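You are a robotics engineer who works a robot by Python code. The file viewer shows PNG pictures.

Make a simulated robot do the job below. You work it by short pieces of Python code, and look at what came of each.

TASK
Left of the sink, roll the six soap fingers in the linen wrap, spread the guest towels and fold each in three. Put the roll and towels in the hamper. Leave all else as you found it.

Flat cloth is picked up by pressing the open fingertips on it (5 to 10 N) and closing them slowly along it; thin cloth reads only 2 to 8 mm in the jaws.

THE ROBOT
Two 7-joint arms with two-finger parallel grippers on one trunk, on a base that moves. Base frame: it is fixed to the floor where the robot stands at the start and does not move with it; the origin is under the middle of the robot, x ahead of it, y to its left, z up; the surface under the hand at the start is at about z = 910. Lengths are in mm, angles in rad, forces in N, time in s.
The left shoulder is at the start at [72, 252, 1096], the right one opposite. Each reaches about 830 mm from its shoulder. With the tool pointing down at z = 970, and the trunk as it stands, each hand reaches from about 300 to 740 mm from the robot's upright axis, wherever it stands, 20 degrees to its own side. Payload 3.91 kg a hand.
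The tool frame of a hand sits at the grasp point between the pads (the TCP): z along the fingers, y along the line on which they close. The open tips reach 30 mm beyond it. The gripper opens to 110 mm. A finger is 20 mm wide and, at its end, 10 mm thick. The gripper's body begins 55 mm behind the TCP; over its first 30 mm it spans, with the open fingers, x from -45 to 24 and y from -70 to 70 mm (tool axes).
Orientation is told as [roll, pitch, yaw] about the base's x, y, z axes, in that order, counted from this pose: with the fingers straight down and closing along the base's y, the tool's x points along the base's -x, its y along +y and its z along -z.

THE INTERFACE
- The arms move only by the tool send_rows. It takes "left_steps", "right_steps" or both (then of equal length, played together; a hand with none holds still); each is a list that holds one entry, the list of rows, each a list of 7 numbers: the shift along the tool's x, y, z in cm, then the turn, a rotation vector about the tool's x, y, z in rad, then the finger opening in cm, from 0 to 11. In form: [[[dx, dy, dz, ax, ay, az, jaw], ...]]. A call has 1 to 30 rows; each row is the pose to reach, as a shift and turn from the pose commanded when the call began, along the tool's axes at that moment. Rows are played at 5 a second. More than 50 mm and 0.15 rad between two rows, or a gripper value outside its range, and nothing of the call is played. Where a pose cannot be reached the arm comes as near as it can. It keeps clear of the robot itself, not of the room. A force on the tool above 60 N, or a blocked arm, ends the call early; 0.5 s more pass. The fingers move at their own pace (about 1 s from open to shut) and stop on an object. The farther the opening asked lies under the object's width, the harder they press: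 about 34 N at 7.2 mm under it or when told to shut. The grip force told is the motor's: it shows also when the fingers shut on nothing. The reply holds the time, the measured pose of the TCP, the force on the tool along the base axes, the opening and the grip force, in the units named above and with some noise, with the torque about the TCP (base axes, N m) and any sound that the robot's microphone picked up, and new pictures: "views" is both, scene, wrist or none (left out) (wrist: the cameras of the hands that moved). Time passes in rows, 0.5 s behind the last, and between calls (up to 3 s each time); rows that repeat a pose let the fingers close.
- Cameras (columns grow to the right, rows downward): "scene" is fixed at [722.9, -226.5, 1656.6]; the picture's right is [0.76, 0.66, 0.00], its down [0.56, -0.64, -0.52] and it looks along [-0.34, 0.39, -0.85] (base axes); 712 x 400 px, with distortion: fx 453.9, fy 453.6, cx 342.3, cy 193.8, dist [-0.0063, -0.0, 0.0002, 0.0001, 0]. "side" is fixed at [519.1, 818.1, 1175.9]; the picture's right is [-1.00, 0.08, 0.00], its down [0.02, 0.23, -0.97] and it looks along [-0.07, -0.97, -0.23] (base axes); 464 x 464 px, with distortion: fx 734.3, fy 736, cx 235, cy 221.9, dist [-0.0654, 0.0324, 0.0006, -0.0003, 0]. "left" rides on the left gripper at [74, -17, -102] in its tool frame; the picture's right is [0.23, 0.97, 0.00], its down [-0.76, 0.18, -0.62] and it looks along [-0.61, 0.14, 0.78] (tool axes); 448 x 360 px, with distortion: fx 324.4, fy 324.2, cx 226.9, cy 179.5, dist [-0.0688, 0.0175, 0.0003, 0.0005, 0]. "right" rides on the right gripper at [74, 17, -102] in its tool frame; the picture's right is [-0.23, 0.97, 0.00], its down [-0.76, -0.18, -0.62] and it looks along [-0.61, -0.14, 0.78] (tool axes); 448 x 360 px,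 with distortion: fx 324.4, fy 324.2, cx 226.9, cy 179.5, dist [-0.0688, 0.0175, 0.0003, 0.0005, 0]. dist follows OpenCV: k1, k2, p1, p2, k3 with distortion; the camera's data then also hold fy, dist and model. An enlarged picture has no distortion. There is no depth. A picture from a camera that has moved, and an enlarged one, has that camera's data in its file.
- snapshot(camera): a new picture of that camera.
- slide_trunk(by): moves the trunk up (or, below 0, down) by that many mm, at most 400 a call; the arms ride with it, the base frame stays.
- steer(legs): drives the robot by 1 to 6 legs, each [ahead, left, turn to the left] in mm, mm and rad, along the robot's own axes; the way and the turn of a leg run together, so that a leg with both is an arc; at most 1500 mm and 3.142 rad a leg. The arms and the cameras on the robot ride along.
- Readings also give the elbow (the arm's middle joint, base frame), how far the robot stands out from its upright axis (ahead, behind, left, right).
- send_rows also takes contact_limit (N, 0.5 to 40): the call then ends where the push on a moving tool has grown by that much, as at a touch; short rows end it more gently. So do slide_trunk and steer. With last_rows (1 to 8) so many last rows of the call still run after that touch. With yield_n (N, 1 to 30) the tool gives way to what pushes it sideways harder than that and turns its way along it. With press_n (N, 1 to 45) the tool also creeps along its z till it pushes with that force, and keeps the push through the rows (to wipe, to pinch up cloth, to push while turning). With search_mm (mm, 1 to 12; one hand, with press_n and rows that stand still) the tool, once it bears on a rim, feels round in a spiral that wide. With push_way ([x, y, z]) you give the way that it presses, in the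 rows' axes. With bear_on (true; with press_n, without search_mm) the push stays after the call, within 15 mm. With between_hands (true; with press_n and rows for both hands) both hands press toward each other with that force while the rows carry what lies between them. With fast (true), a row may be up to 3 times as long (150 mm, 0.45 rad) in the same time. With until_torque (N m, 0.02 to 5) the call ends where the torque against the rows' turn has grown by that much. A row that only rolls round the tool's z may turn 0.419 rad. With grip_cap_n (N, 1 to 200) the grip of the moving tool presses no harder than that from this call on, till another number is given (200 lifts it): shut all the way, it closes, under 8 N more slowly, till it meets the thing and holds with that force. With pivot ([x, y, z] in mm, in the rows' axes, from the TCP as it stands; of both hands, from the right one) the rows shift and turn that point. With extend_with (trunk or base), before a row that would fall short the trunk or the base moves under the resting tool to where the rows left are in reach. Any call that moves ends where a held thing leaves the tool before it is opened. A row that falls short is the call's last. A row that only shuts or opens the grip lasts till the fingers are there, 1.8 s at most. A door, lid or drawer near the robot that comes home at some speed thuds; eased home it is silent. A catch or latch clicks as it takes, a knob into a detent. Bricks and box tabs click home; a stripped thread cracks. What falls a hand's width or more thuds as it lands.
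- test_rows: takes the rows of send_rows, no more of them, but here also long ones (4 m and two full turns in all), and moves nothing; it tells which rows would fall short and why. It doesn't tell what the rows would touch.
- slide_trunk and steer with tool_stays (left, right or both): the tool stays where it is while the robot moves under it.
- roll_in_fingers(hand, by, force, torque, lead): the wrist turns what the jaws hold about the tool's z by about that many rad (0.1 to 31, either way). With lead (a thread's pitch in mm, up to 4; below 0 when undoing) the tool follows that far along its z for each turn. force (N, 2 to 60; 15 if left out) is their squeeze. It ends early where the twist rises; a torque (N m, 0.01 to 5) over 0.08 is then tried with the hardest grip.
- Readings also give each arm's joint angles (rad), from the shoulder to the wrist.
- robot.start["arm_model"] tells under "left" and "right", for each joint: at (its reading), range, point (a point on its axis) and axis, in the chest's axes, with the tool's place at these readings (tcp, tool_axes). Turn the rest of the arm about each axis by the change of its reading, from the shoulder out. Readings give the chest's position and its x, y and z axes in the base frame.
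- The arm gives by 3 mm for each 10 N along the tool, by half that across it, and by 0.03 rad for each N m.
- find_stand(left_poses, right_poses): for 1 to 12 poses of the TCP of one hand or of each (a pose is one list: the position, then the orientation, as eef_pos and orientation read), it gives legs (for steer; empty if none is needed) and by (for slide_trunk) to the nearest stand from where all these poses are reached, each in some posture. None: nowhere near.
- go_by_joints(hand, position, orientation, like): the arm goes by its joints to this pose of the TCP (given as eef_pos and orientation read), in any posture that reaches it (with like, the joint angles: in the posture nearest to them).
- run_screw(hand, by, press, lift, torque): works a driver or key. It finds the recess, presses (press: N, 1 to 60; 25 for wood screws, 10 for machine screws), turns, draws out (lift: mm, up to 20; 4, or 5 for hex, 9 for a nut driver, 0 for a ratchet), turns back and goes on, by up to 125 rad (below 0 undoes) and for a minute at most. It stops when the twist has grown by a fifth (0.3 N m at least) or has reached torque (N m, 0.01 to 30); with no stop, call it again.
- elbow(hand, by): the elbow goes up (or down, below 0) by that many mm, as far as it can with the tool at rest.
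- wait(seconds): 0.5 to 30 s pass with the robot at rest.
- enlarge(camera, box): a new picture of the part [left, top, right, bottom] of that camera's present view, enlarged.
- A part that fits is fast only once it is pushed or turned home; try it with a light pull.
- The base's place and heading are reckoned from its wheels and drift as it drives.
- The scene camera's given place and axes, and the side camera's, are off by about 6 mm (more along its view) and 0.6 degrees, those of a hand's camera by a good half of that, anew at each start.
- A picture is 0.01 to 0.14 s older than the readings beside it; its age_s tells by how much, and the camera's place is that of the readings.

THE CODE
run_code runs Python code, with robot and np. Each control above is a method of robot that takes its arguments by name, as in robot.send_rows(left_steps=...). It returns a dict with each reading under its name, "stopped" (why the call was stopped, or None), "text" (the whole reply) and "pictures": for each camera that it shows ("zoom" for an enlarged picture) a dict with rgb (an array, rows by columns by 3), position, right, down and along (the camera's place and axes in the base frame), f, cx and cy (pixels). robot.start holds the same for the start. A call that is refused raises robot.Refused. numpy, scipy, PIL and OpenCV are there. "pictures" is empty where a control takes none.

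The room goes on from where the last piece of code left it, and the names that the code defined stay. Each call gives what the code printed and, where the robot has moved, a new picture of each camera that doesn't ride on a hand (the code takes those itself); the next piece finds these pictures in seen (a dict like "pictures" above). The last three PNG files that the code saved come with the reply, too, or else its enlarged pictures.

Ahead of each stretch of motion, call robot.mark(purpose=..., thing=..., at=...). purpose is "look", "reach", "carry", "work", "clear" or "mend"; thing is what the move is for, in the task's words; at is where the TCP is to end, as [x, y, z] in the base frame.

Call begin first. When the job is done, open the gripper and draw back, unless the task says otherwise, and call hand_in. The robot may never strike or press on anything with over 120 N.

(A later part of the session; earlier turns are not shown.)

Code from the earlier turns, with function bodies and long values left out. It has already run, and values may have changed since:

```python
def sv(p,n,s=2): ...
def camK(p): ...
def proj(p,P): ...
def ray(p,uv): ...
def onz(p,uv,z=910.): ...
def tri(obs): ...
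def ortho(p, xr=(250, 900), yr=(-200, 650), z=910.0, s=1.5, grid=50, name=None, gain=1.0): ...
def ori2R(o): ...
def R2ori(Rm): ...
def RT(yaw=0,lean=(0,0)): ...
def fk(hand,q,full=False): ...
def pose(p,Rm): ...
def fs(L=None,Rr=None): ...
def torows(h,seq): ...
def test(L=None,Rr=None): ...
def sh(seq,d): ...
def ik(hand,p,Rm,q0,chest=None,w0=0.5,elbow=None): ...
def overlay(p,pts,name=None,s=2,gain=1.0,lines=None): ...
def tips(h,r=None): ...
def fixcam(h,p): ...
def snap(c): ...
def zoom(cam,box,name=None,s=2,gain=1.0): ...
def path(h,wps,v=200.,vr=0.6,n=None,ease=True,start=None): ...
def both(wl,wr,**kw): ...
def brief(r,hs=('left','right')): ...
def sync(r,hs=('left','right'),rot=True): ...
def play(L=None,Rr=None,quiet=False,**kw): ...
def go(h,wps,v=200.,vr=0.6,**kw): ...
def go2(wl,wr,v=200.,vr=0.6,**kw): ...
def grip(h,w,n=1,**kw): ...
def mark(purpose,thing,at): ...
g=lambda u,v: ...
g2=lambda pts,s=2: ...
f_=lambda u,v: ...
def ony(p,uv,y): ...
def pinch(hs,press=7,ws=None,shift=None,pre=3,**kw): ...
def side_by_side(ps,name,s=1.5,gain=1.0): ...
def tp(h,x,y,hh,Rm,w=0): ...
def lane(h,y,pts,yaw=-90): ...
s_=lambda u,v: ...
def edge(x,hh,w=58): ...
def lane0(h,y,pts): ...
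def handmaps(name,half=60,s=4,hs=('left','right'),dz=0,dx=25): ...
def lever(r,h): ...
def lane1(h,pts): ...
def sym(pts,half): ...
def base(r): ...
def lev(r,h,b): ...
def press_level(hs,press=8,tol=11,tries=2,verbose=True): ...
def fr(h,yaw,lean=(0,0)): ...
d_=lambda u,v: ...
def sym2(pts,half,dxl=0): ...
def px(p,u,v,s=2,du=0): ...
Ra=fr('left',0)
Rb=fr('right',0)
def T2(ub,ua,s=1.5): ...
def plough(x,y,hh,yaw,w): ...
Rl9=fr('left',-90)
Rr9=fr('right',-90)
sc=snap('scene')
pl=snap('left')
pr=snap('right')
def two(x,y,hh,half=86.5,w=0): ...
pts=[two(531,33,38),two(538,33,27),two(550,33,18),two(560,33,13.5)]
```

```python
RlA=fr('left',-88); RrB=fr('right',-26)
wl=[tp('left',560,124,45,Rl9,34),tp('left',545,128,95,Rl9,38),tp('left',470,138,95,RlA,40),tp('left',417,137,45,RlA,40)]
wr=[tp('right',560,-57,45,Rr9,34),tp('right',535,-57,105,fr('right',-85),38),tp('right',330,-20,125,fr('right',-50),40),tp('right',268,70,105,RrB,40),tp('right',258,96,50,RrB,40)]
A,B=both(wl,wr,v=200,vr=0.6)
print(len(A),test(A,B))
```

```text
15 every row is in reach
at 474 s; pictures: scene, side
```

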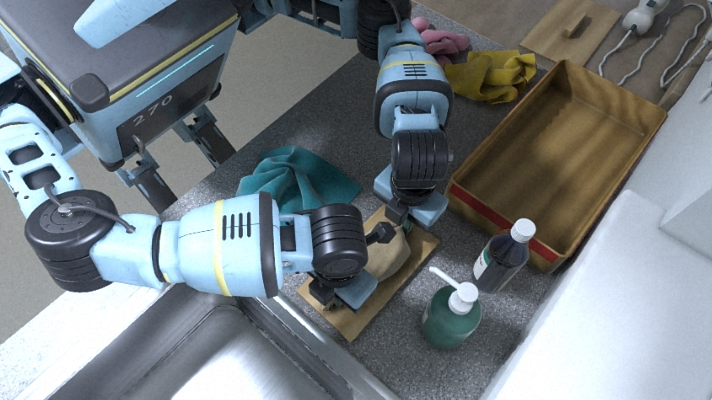

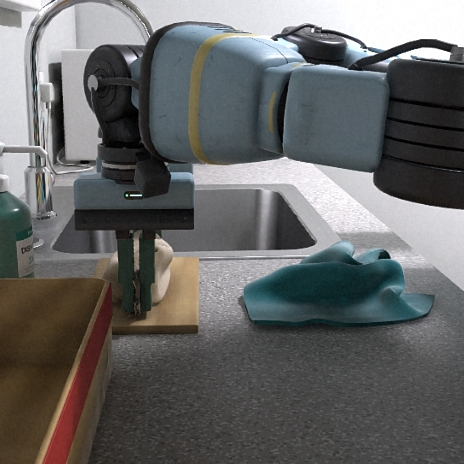

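```python
mark('clear','roll',(556,33,1020))
S=[two(560,33,13.5,w=w) for w in (18,34)]
r=play([s[0] for s in S],[s[1] for s in S],quiet=True)
mark('reach','teal guest towel',(338,117,990))
wl=[tp('left',560,123,50,Rl9,38),tp('left',555,126,88,Rl9,40),tp('left',480,136,95,RlA,40),tp('left',417,137,45,RlA,40)]
wr=[tp('right',560,-56,50,Rr9,38),tp('right',552,-57,95,fr('right',-88),40),tp('right',340,-15,125,fr('right',-50),40),tp('right',268,72,100,RrB,40),tp('right',257,95,50,RrB,40)]
r=go2(wl,wr,v=200,vr=0.6)
P=handmaps('a.png',half=60,s=5,dz=4,dx=0)
a=zoom('side',[90,200,450,400],'b.png',s=1.5,gain=1.2)
b=zoom('scene',[290,190,450,340],'c.png',s=1.5,gain=1.1)
```

```text
left p [417.1, 136.7, 984.4] o [0.002, 0.019, -1.534] F [0.5, 0.1, -0.6] w 40.5 g 0.0 q [2.21, 0.5, -1.48, 1.79, 1.7, -1.7, -0.23]
right p [256.4, 95.8, 994.2] o [-0.007, -0.007, -0.454] F [0.7, -0.2, -0.2] w 39.3 g 0.0 q [2.45, 0.05, -1.59, 1.94, -1.24, 1.46, -0.82]
TEXT ["left joints allow a turn about the tool's z of: [2.793, -3.316]", "right joints allow a turn about the tool's z of: [2.793, -2.269]"]
at 483 s; pictures: scene, side, a.png, b.png, c.png
```

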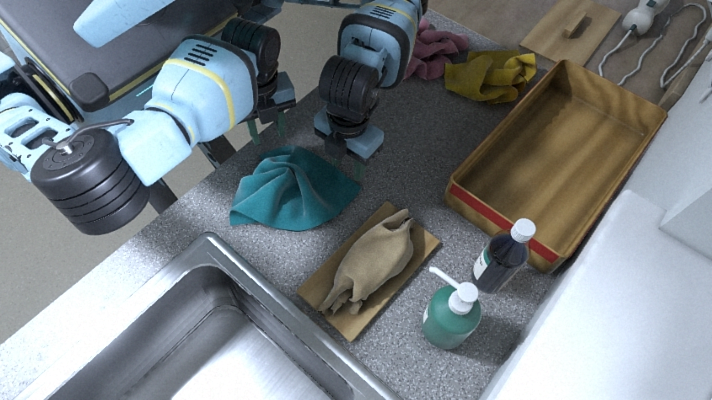

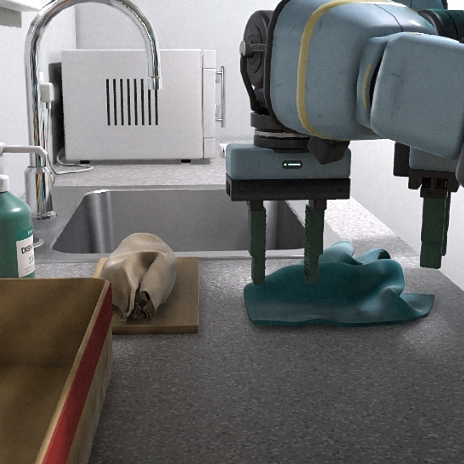

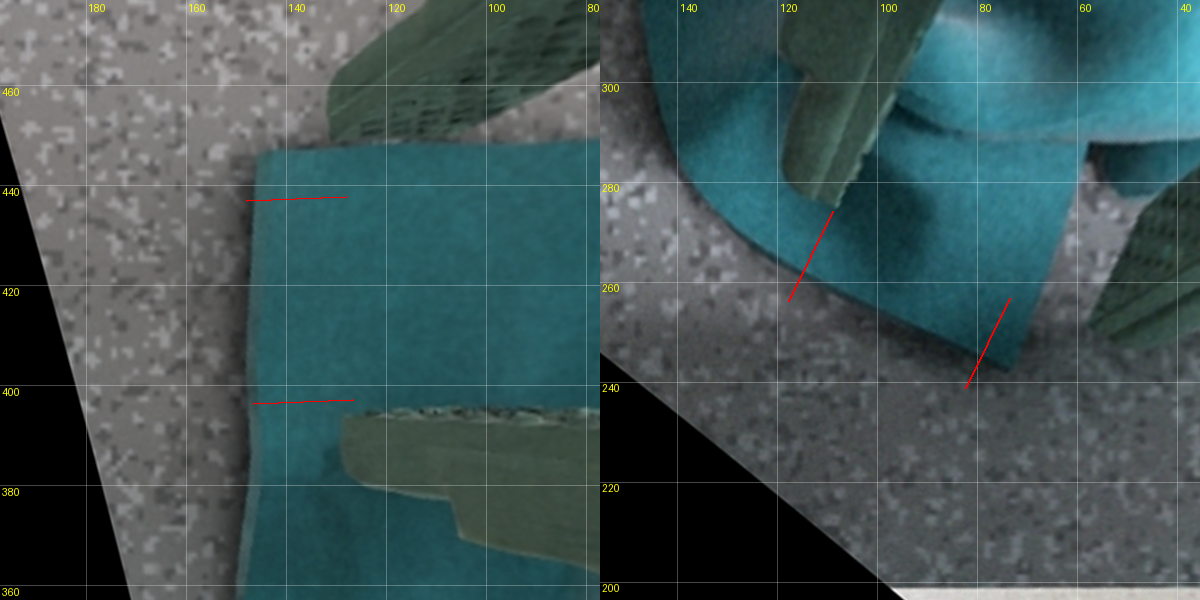

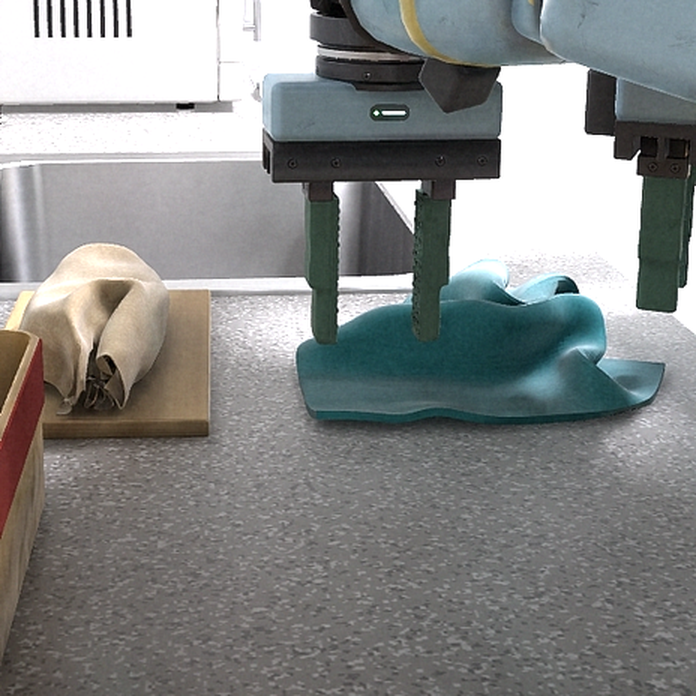

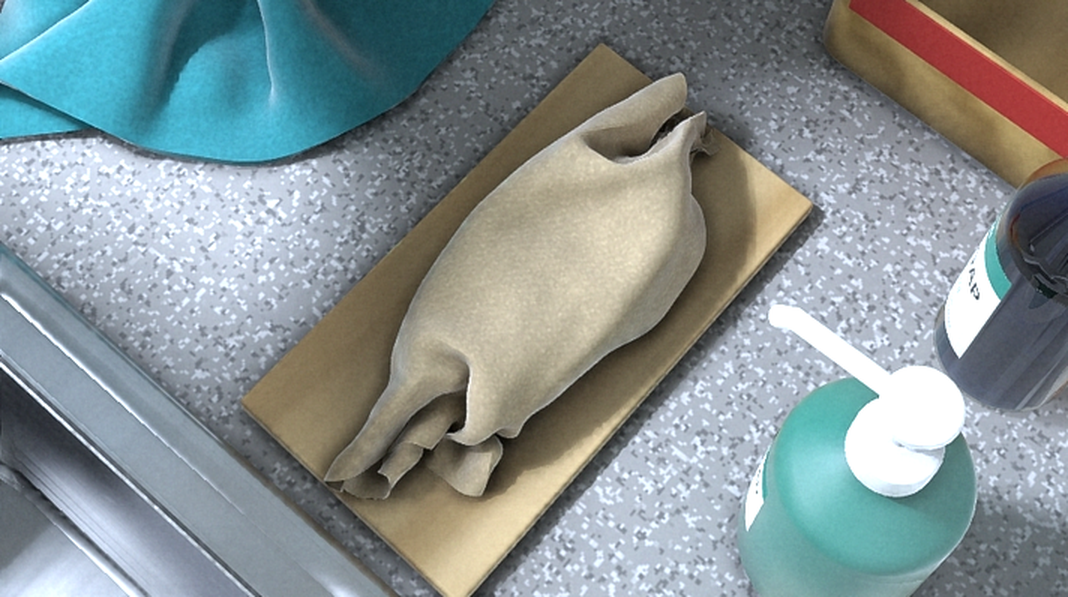

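```python
mark('reach','teal guest towel',(340,116,946))
RrB=fr('right',-28)
r=go2([tp('left',417,135,20,RlA,40),tp('left',417,135,6,RlA,40)],[tp('right',263,97,22,RrB,40),tp('right',264,97,6,RrB,40)],v=80)
if not r['stopped']:
    r=pinch(['left','right'],press=7,pre=3,cap=20)
side_by_side([snap('left'),snap('right')],'a.png',s=1.8,gain=1.4)
a=zoom('side',[230,200,464,400],'b.png',s=1.5,gain=1.2)
```

```text
left p [416.8, 134.7, 945.8] o [0.002, 0.017, -1.534] F [0.4, 0.1, -0.4] w 39.5 g 0.1 q [2.14, 0.5, -1.52, 1.81, 1.63, -1.66, -0.22]
right p [263.3, 97.5, 950.6] o [-0.007, -0.005, -0.485] F [0.5, -0.3, 0.2] w 39.3 g 0.0 q [2.38, 0.04, -1.66, 1.94, -1.33, 1.4, -0.78]
TEXT ["left joints allow a turn about the tool's z of: [2.793, -3.142]", "right joints allow a turn about the tool's z of: [3.665, -2.269]"]
left p [415.2, 134.5, 942.2] o [-0.007, 0.014, -1.538] F [-5.2, -0.5, 6.6] w 4.8 g 20.5 q [2.13, 0.5, -1.51, 1.81, 1.63, -1.65, -0.22]
right p [264.9, 98.2, 946.4] o [0.0, -0.012, -0.496] F [5.2, 2.3, 6.5] w 4.5 g 19.1 q [2.38, 0.04, -1.68, 1.94, -1.35, 1.39, -0.77]
TEXT ["left joints allow a turn about the tool's z of: [2.793, -3.142]", "right joints allow a turn about the tool's z of: [4.014, -2.269]"]
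at 489 s; pictures: scene, side, a.png, b.png
```

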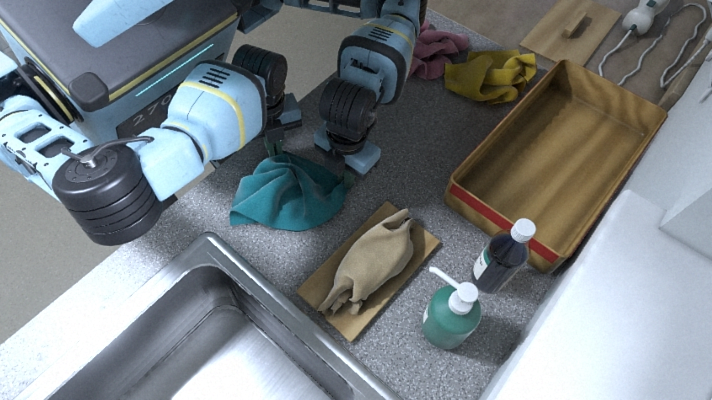

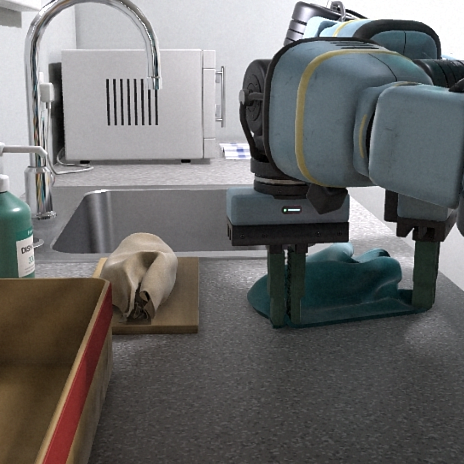

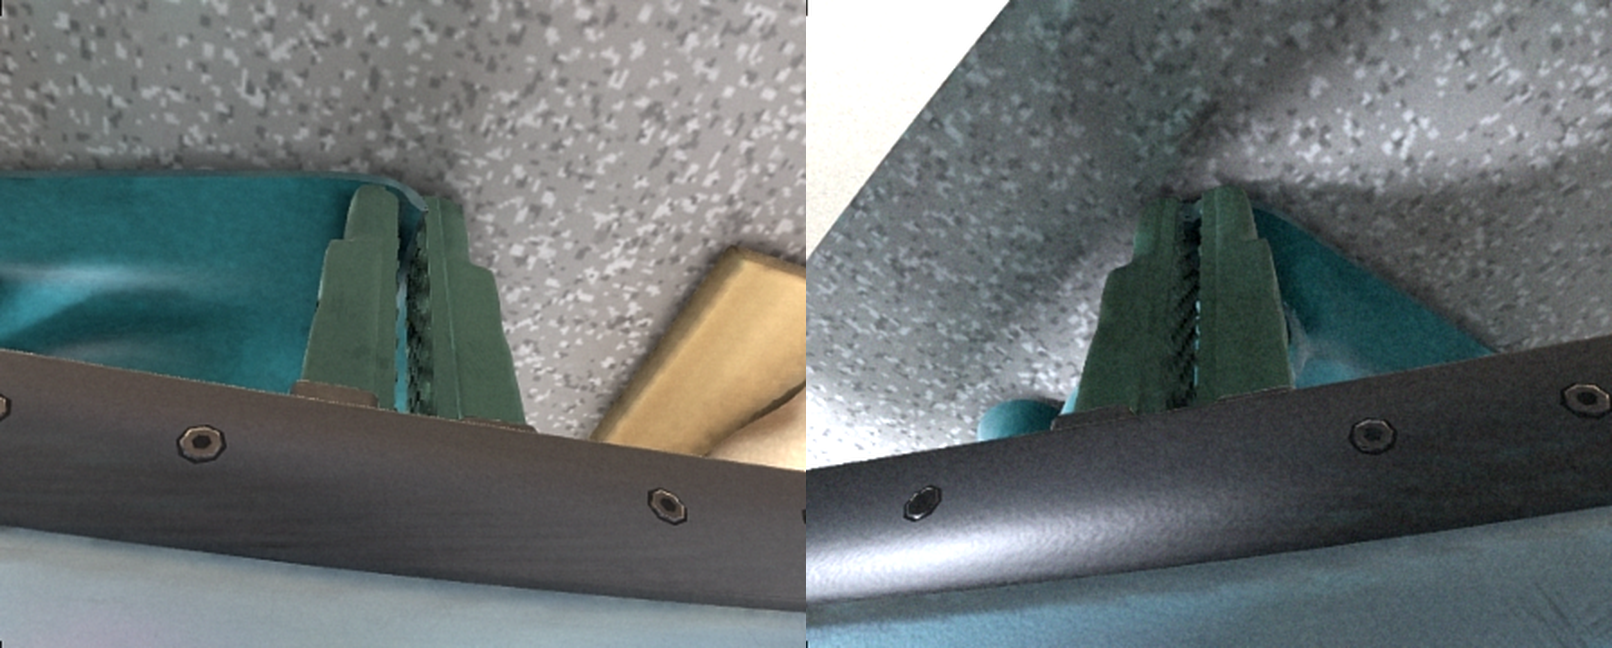

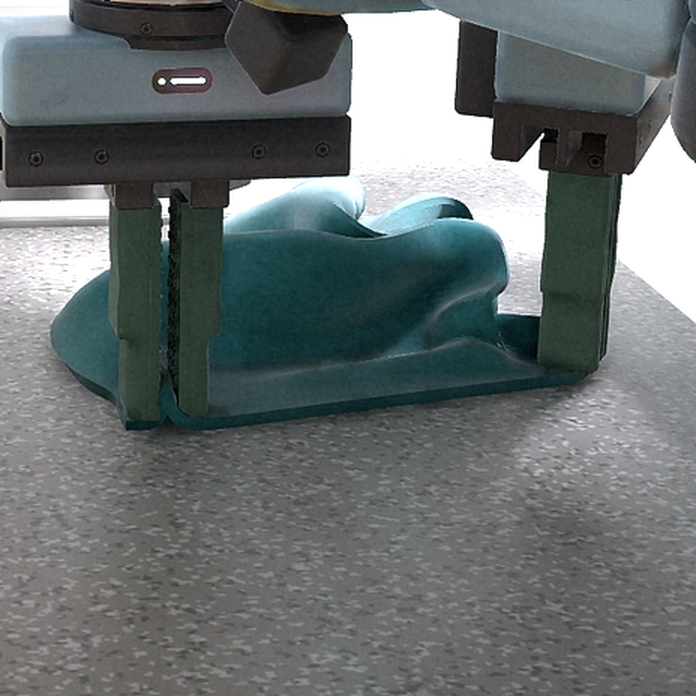

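```python
def pair(x,y,hh,ang,half,yl=None,yr=None,ln=0,w=0):
    """two hands either side of (x,y); ang: the line's turn from +y in deg"""
    d=np.array([-np.sin(np.radians(ang)),np.cos(np.radians(ang))])*half
    lv=(ln*np.cos(np.radians(ang)),ln*np.sin(np.radians(ang)))
    return (tp('left',x+d[0],y+d[1],hh,fr('left',ang if yl is None else yl,lv),w),tp('right',x-d[0],y-d[1],hh,fr('right',ang if yr is None else yr,lv),w))
def gop(pts,v=200,vr=0.6,**kw): return go2([p[0] for p in pts],[p[1] for p in pts],v=v,vr=vr,**kw)
def testp(pts,v=200,vr=0.6):
    A,B=both([p[0] for p in pts],[p[1] for p in pts],v=v,vr=vr); return len(A),test(A[:30],B[:30])
pts=[pair(340,116,25,-76,75,-88,-30),pair(345,105,110,-58,75,-64,-32),pair(370,75,250,-25,75,-27,-18),pair(400,45,385,0,75)]
print(testp(pts))
```

```text
(15, "left hand would fall short: row 14, 15 (row 14: joint 1, 6 at its end (1 is at the shoulder); short by 5.0 mm and 0.017 rad; the last pose is in reach with the trunk moved by 50.0 mm; with extend_with the robot looks for a place from which the rows are in reach)\nright hand would fall short: row 7, 8, 9, 10, 11, 12, 13, 14, 15 (row 7: the arm would meet the robot's body; short by 5.0 mm and 0.0 rad; the last pose is in reach with the trunk moved by 50.0 mm; with extend_with the robot looks for a place from which the rows are in reach)")
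at 489 s; pictures: scene, side
```

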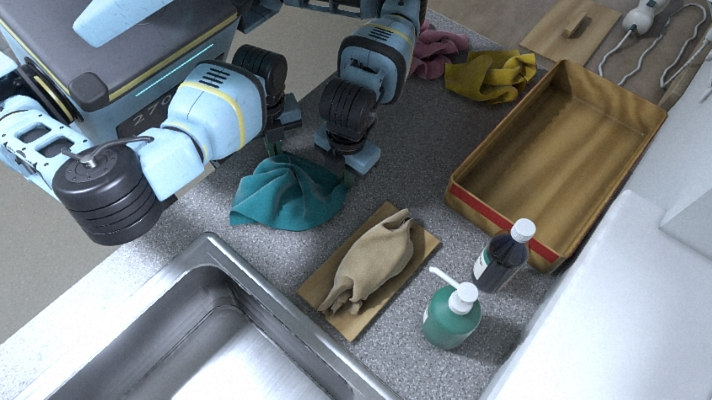

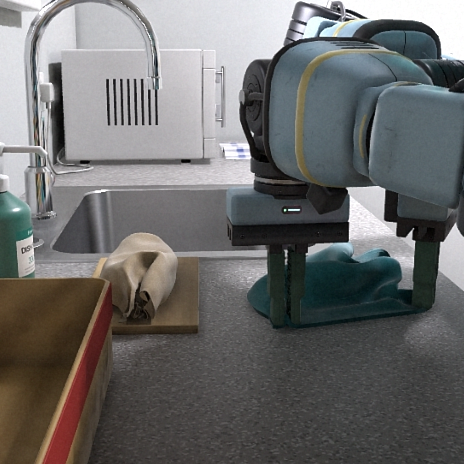

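```python
for ln,xe,he in [(-20,430,380),(-30,450,380),(-15,450,380),(0,450,340),(-30,520,380)]:
    pts=[pair(342,114,25,-76,75,-88,-30),pair(362,85,100,-52,75,-58,-30),pair(400,45,210,-18,75,-20,-14,ln=ln*0.4),pair(xe,33,he,0,75,ln=ln)]
    print(ln,xe,he,testp(pts))
```

```text
-20 430 380 (16, "right hand would fall short: row 10, 11, 12, 13, 14, 15, 16 (row 10: the arm would meet the robot's body; short by 25.0 mm and 0.052 rad; the last pose is in reach with the trunk moved by 50.0 mm; with extend_with the robot looks for a place from which the rows are in reach)")
-30 450 380 (16, "right hand would fall short: row 9, 10, 11, 12, 13, 14, 15, 16 (row 9: the arm would meet the robot's body; short by 16.0 mm and 0.035 rad; the last pose is in reach with the trunk moved by -50.0 mm; with extend_with the robot looks for a place from which the rows are in reach)")
-15 450 380 (16, "right hand would fall short: row 13, 14, 15, 16 (row 13: the arm would meet the robot's body; short by 14.0 mm and 0.017 rad; another posture of the arm reaches the last pose; with extend_with the robot looks for a place from which the rows are in reach)")
0 450 340 (15, 'every row is in reach')
-30 520 380 (17, "right hand would fall short: row 9, 10, 11, 12, 13, 14, 15, 16, 17 (row 9: the arm would meet the robot's body; short by 23.0 mm and 0.052 rad; another posture of the arm reaches the last pose; with extend_with the robot looks for a place from which the rows are in reach)")
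at 489 s; pictures: scene, side
```

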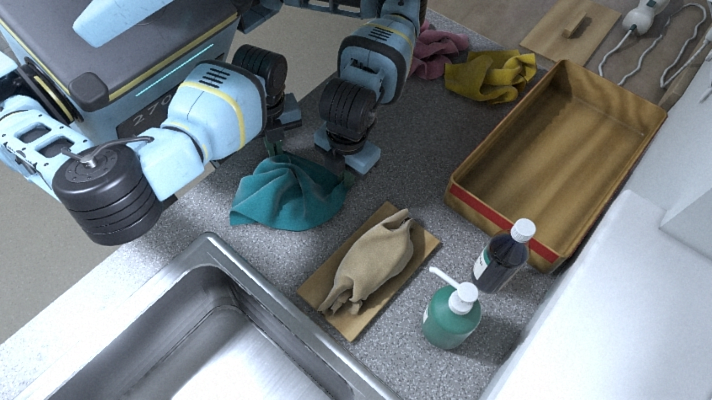

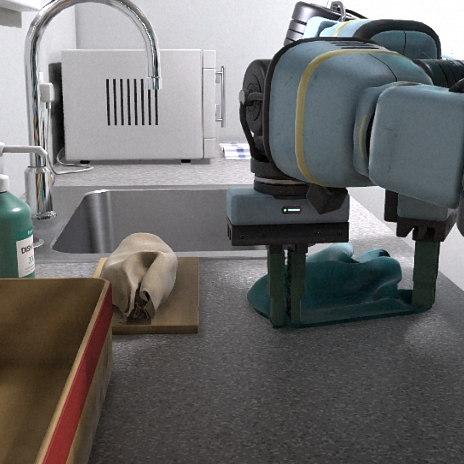

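```python
mark('work','teal guest towel',(450,33,1282))
pts=[pair(341,115,12,-76,75.5,-88,-29),pair(346,110,40,-72,75,-82,-30),pair(362,85,100,-52,75,-58,-30),pair(400,45,210,-18,75,-20,-14),pair(445,33,340,0,75)]
r=gop(pts,v=170,vr=0.6)
a=snap('side'); b=snap('scene')
```

```text
left p [445.8, 108.4, 1277.1] o [0.018, -0.005, -0.003] F [0.1, 0.0, -0.9] w 4.4 g 19.3 q [2.87, 0.11, -1.73, 0.87, 2.21, -2.01, 0.84]
right p [443.1, -42.1, 1281.3] o [-0.009, -0.002, 0.0] F [0.6, -0.2, -0.2] w 4.3 g 18.6 q [2.87, 0.12, -1.73, 0.88, -0.92, 2.01, -2.3]
TEXT ["left joints allow a turn about the tool's z of: [3.84, -2.094]", "right joints allow a turn about the tool's z of: [5.236, -0.698]"]
at 495 s; pictures: scene, side
```

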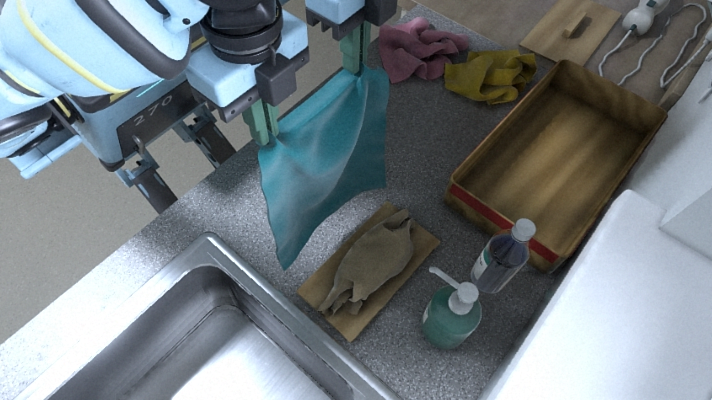

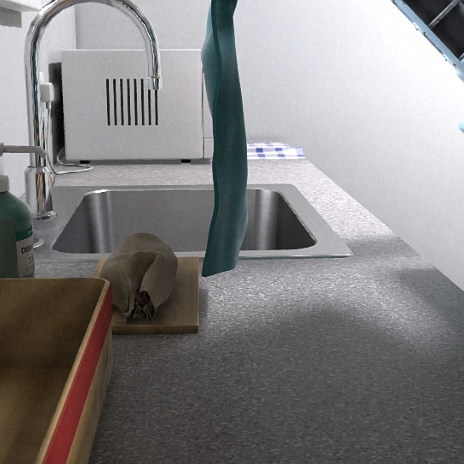

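```python
print(tri([(b,(387,187)),(a,(202,277))]))
print(tri([(b,(285,269)),(a,(230,245))]), tri([(b,(285,269)),(a,(215,240))]))
az=zoom('side',[130,0,330,300],'b.png',s=1.5,gain=1.3)
bz=zoom('scene',[220,40,420,290],'c.png',s=1.5,gain=1.2)
```

```text
(array([499.24, 154.8 , 967.37]), [0.9272239446427589, 0.927223944642911])
(array([458.71, -70.24, 937.1 ]), [0.6081632167647365, 0.6081632167648243]) (array([470.17, -72.42, 946.03]), [7.089115032216546, 7.089115032216618])
at 497 s; pictures: b.png, c.png
```

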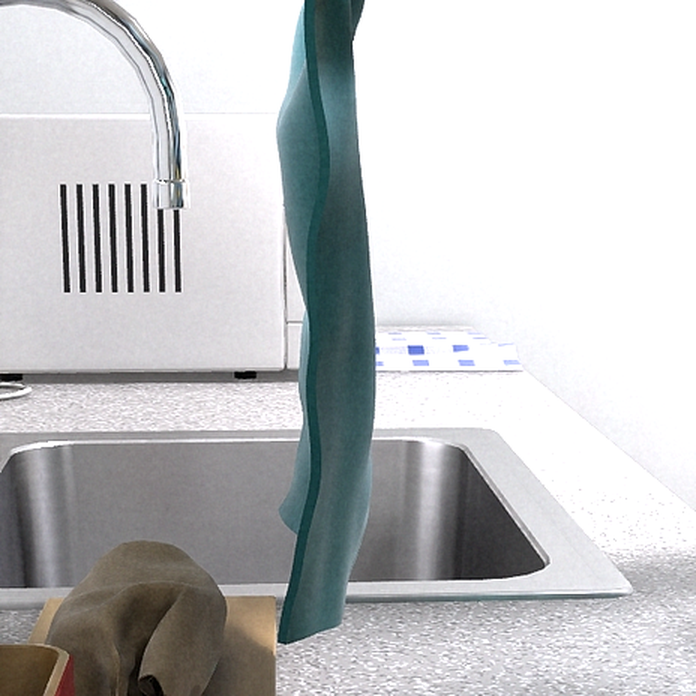

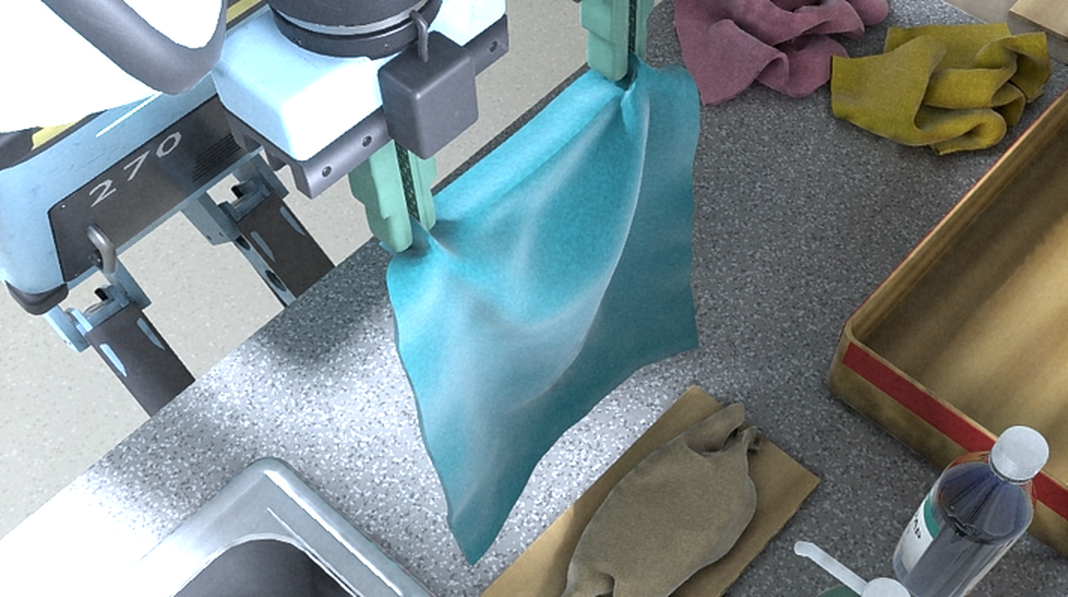

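```python
print(tri([px(bz,698,349,1.5),px(az,280,642,1.5)]))
for u in [(297,533),(280,520)]: print(tri([px(bz,472,565,1.5),px(az,*u,1.5)]))
# left long edge in 3D from side + scene
import numpy as np
E=[(305,0),(312,80),(325,165),(310,270),(315,400),(314,480),(298,560),(280,642)]
print([np.round(ony(az,[px(az,u,v,1.5)[1]],y)[0]).tolist() for (u,v),y in zip(E,np.linspace(142,155,8))])
```

```text
(array([500.76, 157.64, 968.6 ]), [0.8323569696349198, 0.8323569696347995])
(array([486.16, -74.53, 956.63]), [0.6601092610034411, 0.6601092610032828])
(array([492.21, -76.33, 964.63]), [2.5226714613516905, 2.5226714613515684])
[[489.0, 142.0, 1220.0], [486.0, 144.0, 1190.0], [482.0, 146.0, 1158.0], [488.0, 148.0, 1118.0], [486.0, 149.0, 1066.0], [487.0, 151.0, 1034.0], [494.0, 153.0, 1001.0], [501.0, 155.0, 968.0]]
at 497 s; pictures: none, as the robot has not moved
```

```python
mark('carry','teal guest towel',(430,283,1282))
r=robot.steer(legs=[[-15,250,0]]); sync(r); brief(r)
print([l for l in r['text'].split('\n') if l.startswith(('robot','stands'))])
b=zoom('scene',[360,0,560,130],'c.png',s=1.5,gain=1.3)
o=ortho(b,xr=(180,600),yr=(380,740),z=914,s=2.5,grid=20,name='a.png',gain=1.4)
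```

```text
left p [431.0, 356.3, 1276.5] o [0.019, -0.003, -0.005] F [0.1, -0.1, -0.5] w 4.4 g 19.6 q [2.86, 0.11, -1.73, 0.88, 2.21, -2.0, 0.84]
right p [428.1, 206.2, 1280.8] o [-0.007, -0.002, -0.003] F [0.9, -0.4, -0.1] w 4.3 g 18.9 q [2.87, 0.12, -1.73, 0.88, -0.92, 2.01, -2.3]
['robot x, y, heading: [-83.8, 283.5, 0.0]', 'stands out: [570.0, 300.0, 340.0, 340.0]']
at 502 s; pictures: scene, side, c.png, a.png
```

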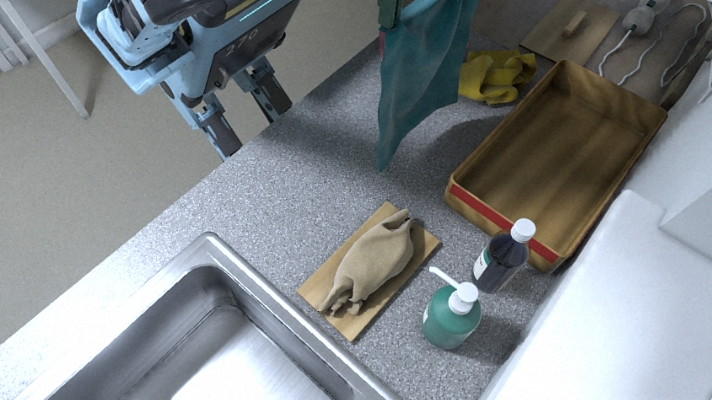

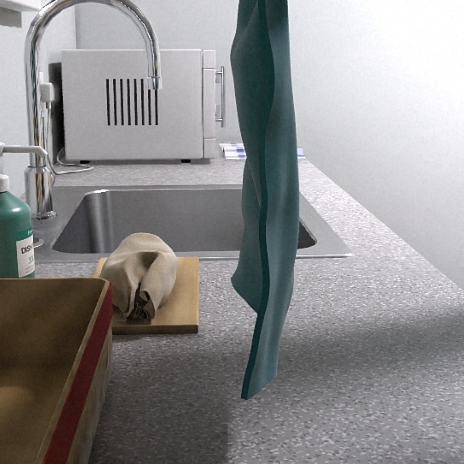

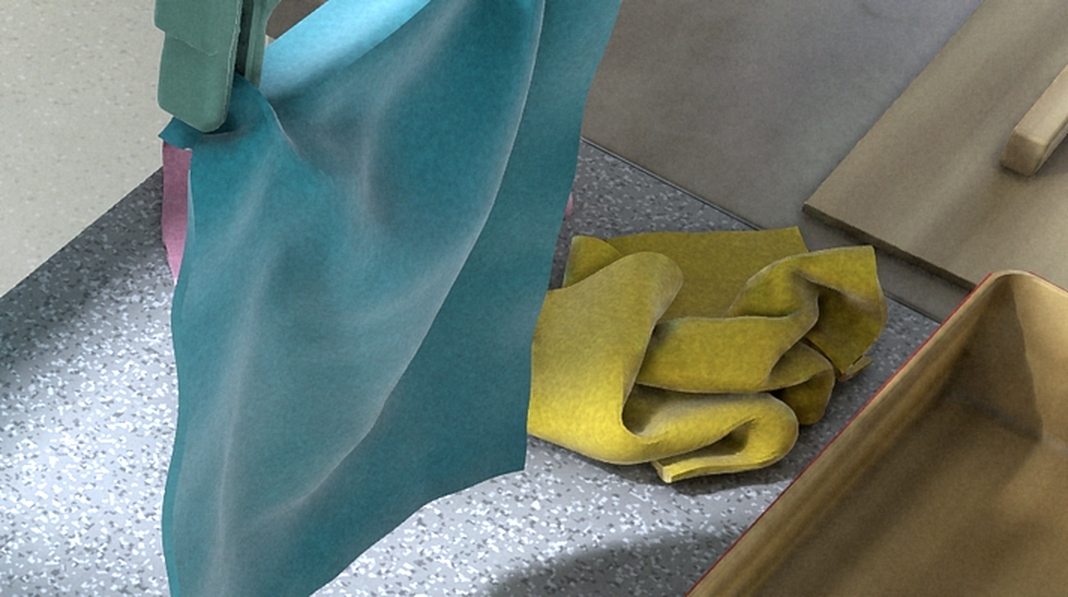

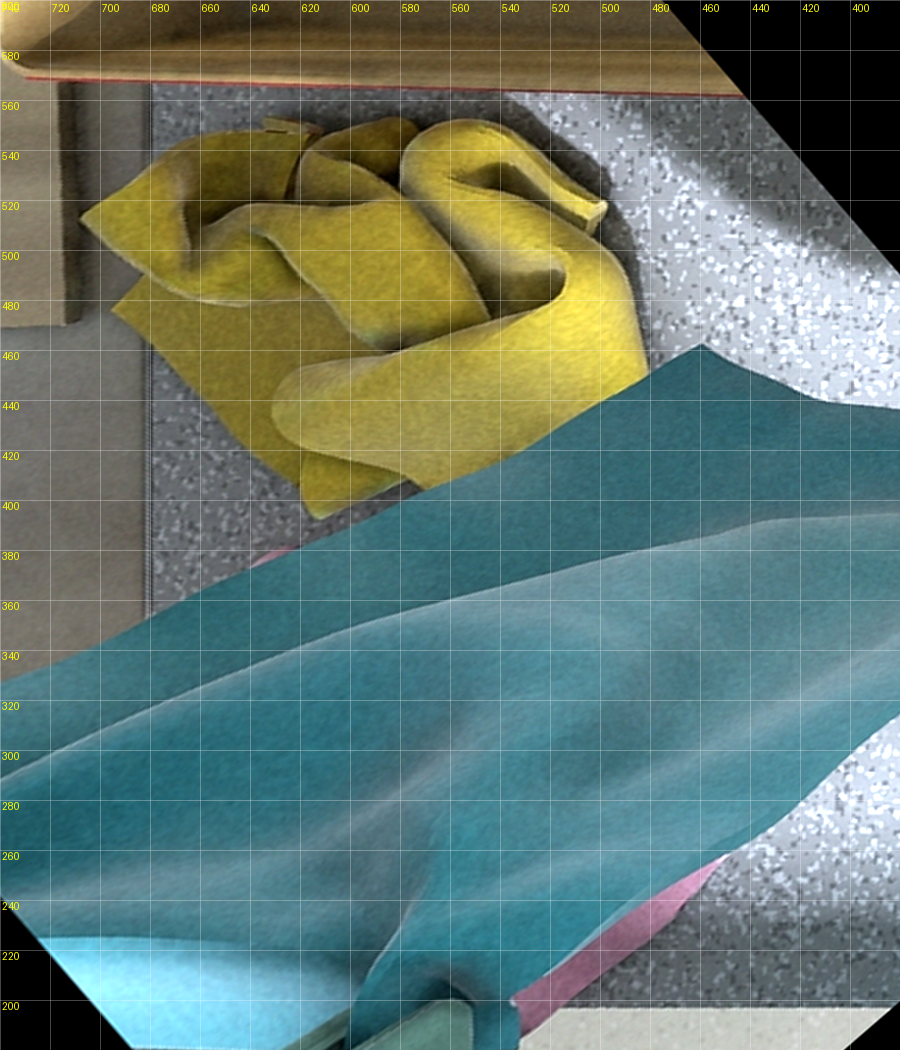

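```python
pts=[pair(495,278,315,0,75),pair(470,278,268,0,75),pair(385,278,190,0,75),pair(295,278,100,0,75),pair(250,278,38,0,75),pair(228,278,5,0,75)]
t=testp(pts,v=150); print(t)
if t[1].startswith('every'):
    mark('work','teal guest towel',(228,278,947))
    r=gop(pts,v=150)
    b=zoom('scene',[250,40,490,230],'c.png',s=1.5,gain=1.2)
    o=ortho(b,xr=(180,600),yr=(100,480),z=914,s=2.5,grid=20,name='a.png',gain=1.2)
```

```text
(18, "left hand would fall short: row 2 (row 2: the arm would meet the robot's body; short by 4.0 mm and 0.0 rad; another posture of the arm reaches the last pose; with extend_with the robot looks for a place from which the rows are in reach)")
at 502 s; pictures: scene, side
```

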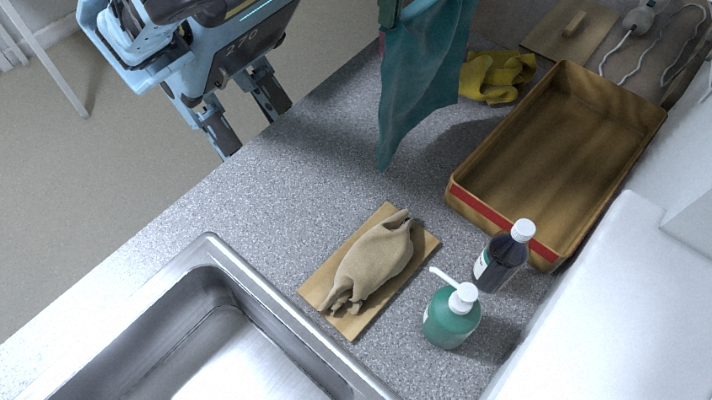

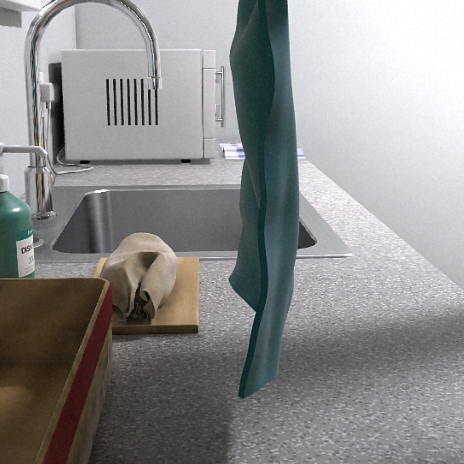

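```python
for x0,h0 in [(485,305),(475,305),(465,300)]:
    pts=[pair(x0,279,h0,0,75.5),pair(x0-20,279,262,0,75.5),pair(380,278,185,0,75),pair(295,278,100,0,75),pair(250,278,38,0,75),pair(228,278,5,0,75)]
    t=testp(pts,v=150); print(x0,t)
    if t[1].startswith('every'): break
if t[1].startswith('every'):
    mark('work','teal guest towel',(228,278,947))
    r=gop(pts,v=150)
    b=zoom('scene',[250,40,490,230],'c.png',s=1.5,gain=1.2)
    o=ortho(b,xr=(180,600),yr=(100,480),z=914,s=2.5,grid=20,name='a.png',gain=1.2)
```

```text
485 (17, 'every row is in reach')
left p [227.7, 352.9, 944.3] o [0.021, 0.003, -0.005] F [0.2, 0.2, 0.1] w 4.4 g 19.4 q [2.53, 0.4, -1.81, 2.34, 1.84, -1.28, 1.84]
right p [226.9, 203.7, 950.4] o [-0.007, -0.002, 0.0] F [0.8, -0.4, 0.3] w 4.3 g 19.0 q [2.56, 0.46, -1.82, 2.37, -1.3, 1.27, -1.32]
TEXT ["left joints allow a turn about the tool's z of: [4.887, -1.396]", "right joints allow a turn about the tool's z of: [4.538, -1.745]"]
at 506 s; pictures: scene, side, c.png, a.png
```

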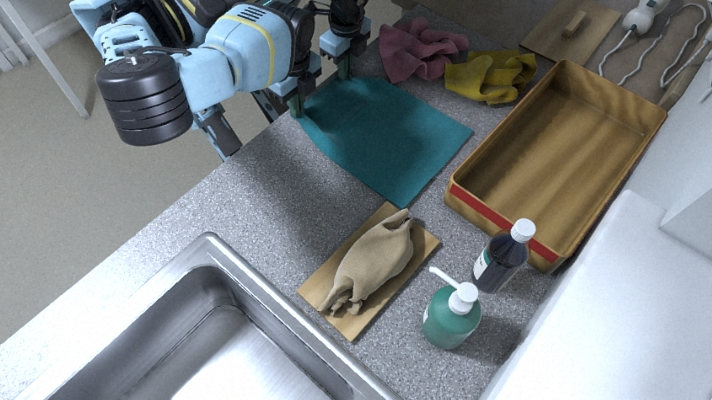

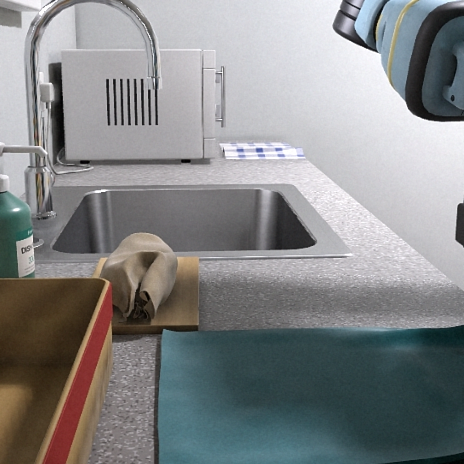

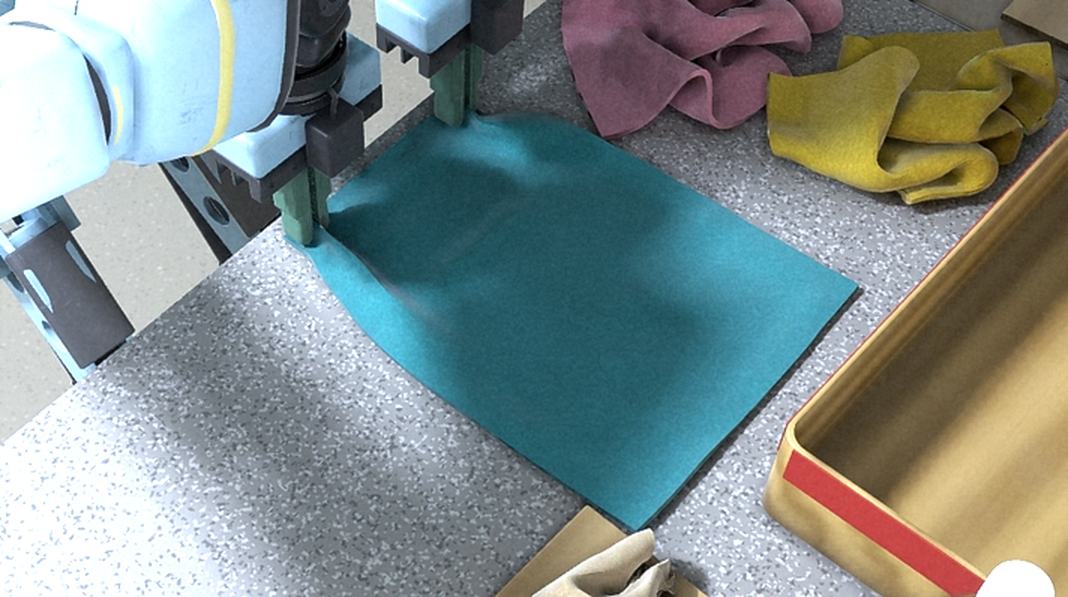

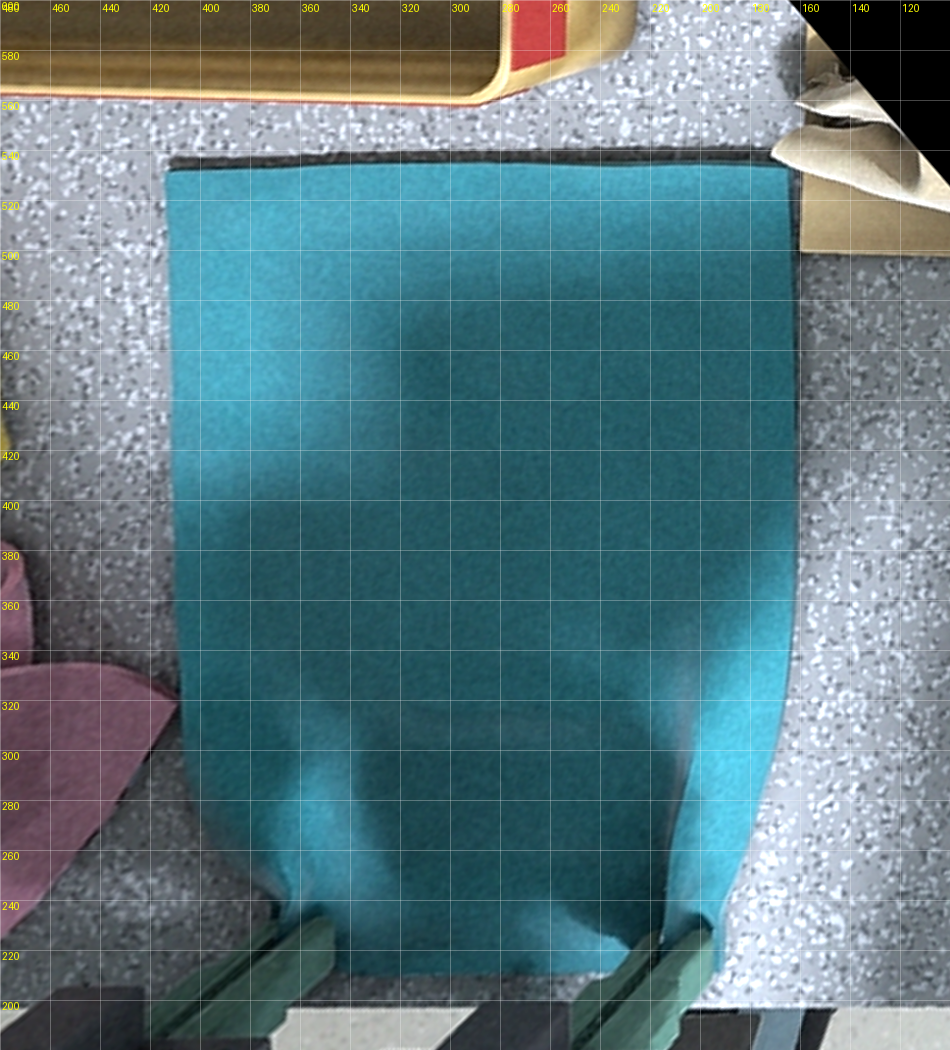

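```python
mark('clear','teal guest towel',(228,278,975))
S=[pair(228,278,3,0,75+(w-4)/2*(w>4),w=w) for w in (14,26,38,46)]
r=play([s[0] for s in S],[s[1] for s in S],quiet=True)
mark('reach','teal guest towel',(528,286,975))
pts=[pair(232,278,28,0,97,w=46),pair(300,281,60,0,99,w=40),pair(450,285,62,0,101,w=32),pair(530,286,32,0,102,w=30)]
r=gop(pts,v=220)
P=handmaps('a.png',half=50,s=5,dz=4,dx=0)
b=zoom('scene',[250,40,490,230],'c.png',s=1.5,gain=1.2)
a=zoom('side',[130,280,464,464],'b.png',s=1.5,gain=1.2)
```

```text
left p [529.6, 388.5, 972.8] o [0.021, 0.0, 0.0] F [0.0, -0.2, -0.3] w 31.1 g 0.1 q [2.35, 0.28, -1.82, 1.18, 1.85, -1.53, 0.86]
right p [529.1, 184.3, 976.4] o [-0.007, 0.002, -0.002] F [0.6, -0.5, -0.1] w 29.6 g 0.1 q [2.37, 0.27, -1.83, 1.17, -1.26, 1.52, -2.29]
TEXT ["left joints allow a turn about the tool's z of: [3.84, -2.443]", "right joints allow a turn about the tool's z of: [5.585, -0.698]"]
at 509 s; pictures: scene, side, a.png, c.png, b.png
```

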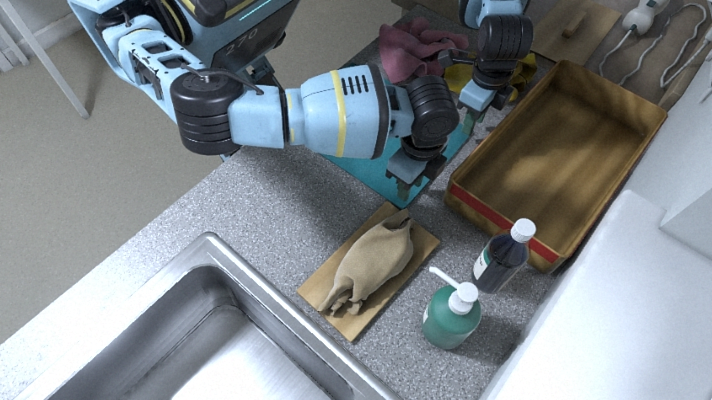

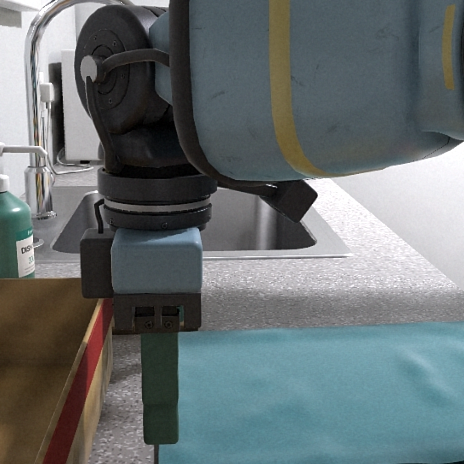

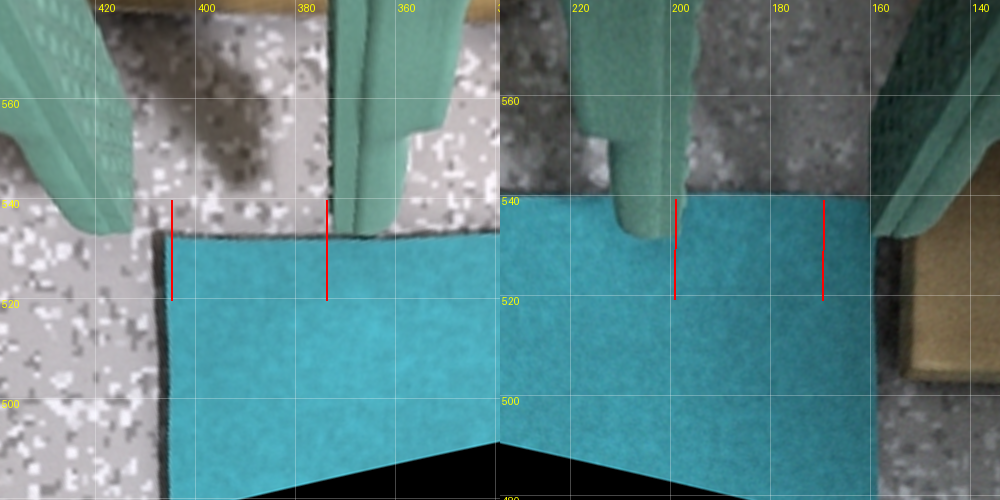

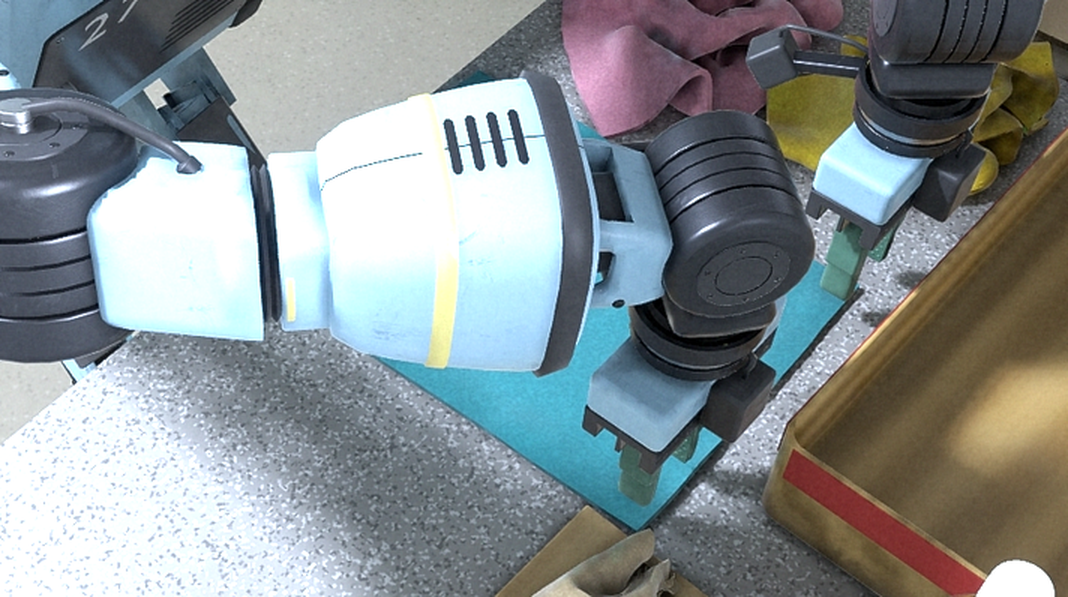

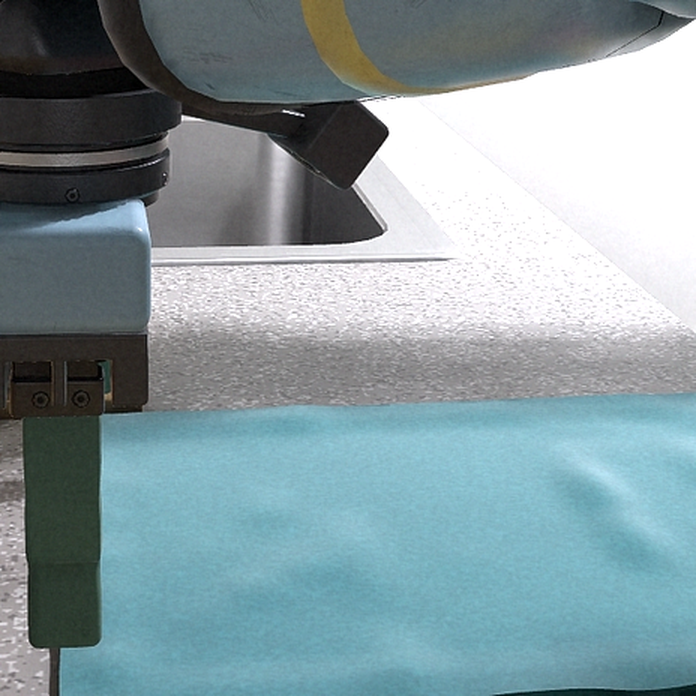

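```python
mark('reach','teal guest towel',(529,283,945))
r=go2([tp('left',525,382,16,Ra,30),tp('left',525,382,5,Ra,30)],[tp('right',533,184,16,Rb,30),tp('right',533,184,5,Rb,30)],v=70,quiet=True)
if not r['stopped']:
    r=pinch(['left','right'],press=7,pre=2,cap=20,shift={'left':(0,-14,0),'right':(0,14,0)})
side_by_side([snap('left'),snap('right')],'a.png',s=1.8,gain=1.2)
```

```text
left p [524.5, 368.5, 942.1] o [0.017, -0.007, -0.003] F [-0.3, 1.1, 6.4] w 6.4 g 19.0 q [2.3, 0.25, -1.81, 1.19, 1.81, -1.48, 0.91]
right p [531.9, 198.8, 947.1] o [-0.01, -0.005, -0.002] F [0.1, -1.8, 5.8] w 3.5 g 21.8 q [2.32, 0.23, -1.84, 1.14, -1.3, 1.47, -2.27]
TEXT ["left joints allow a turn about the tool's z of: [3.84, -2.094]", "right joints allow a turn about the tool's z of: [5.411, -0.698]"]
at 513 s; pictures: scene, side, a.png
```

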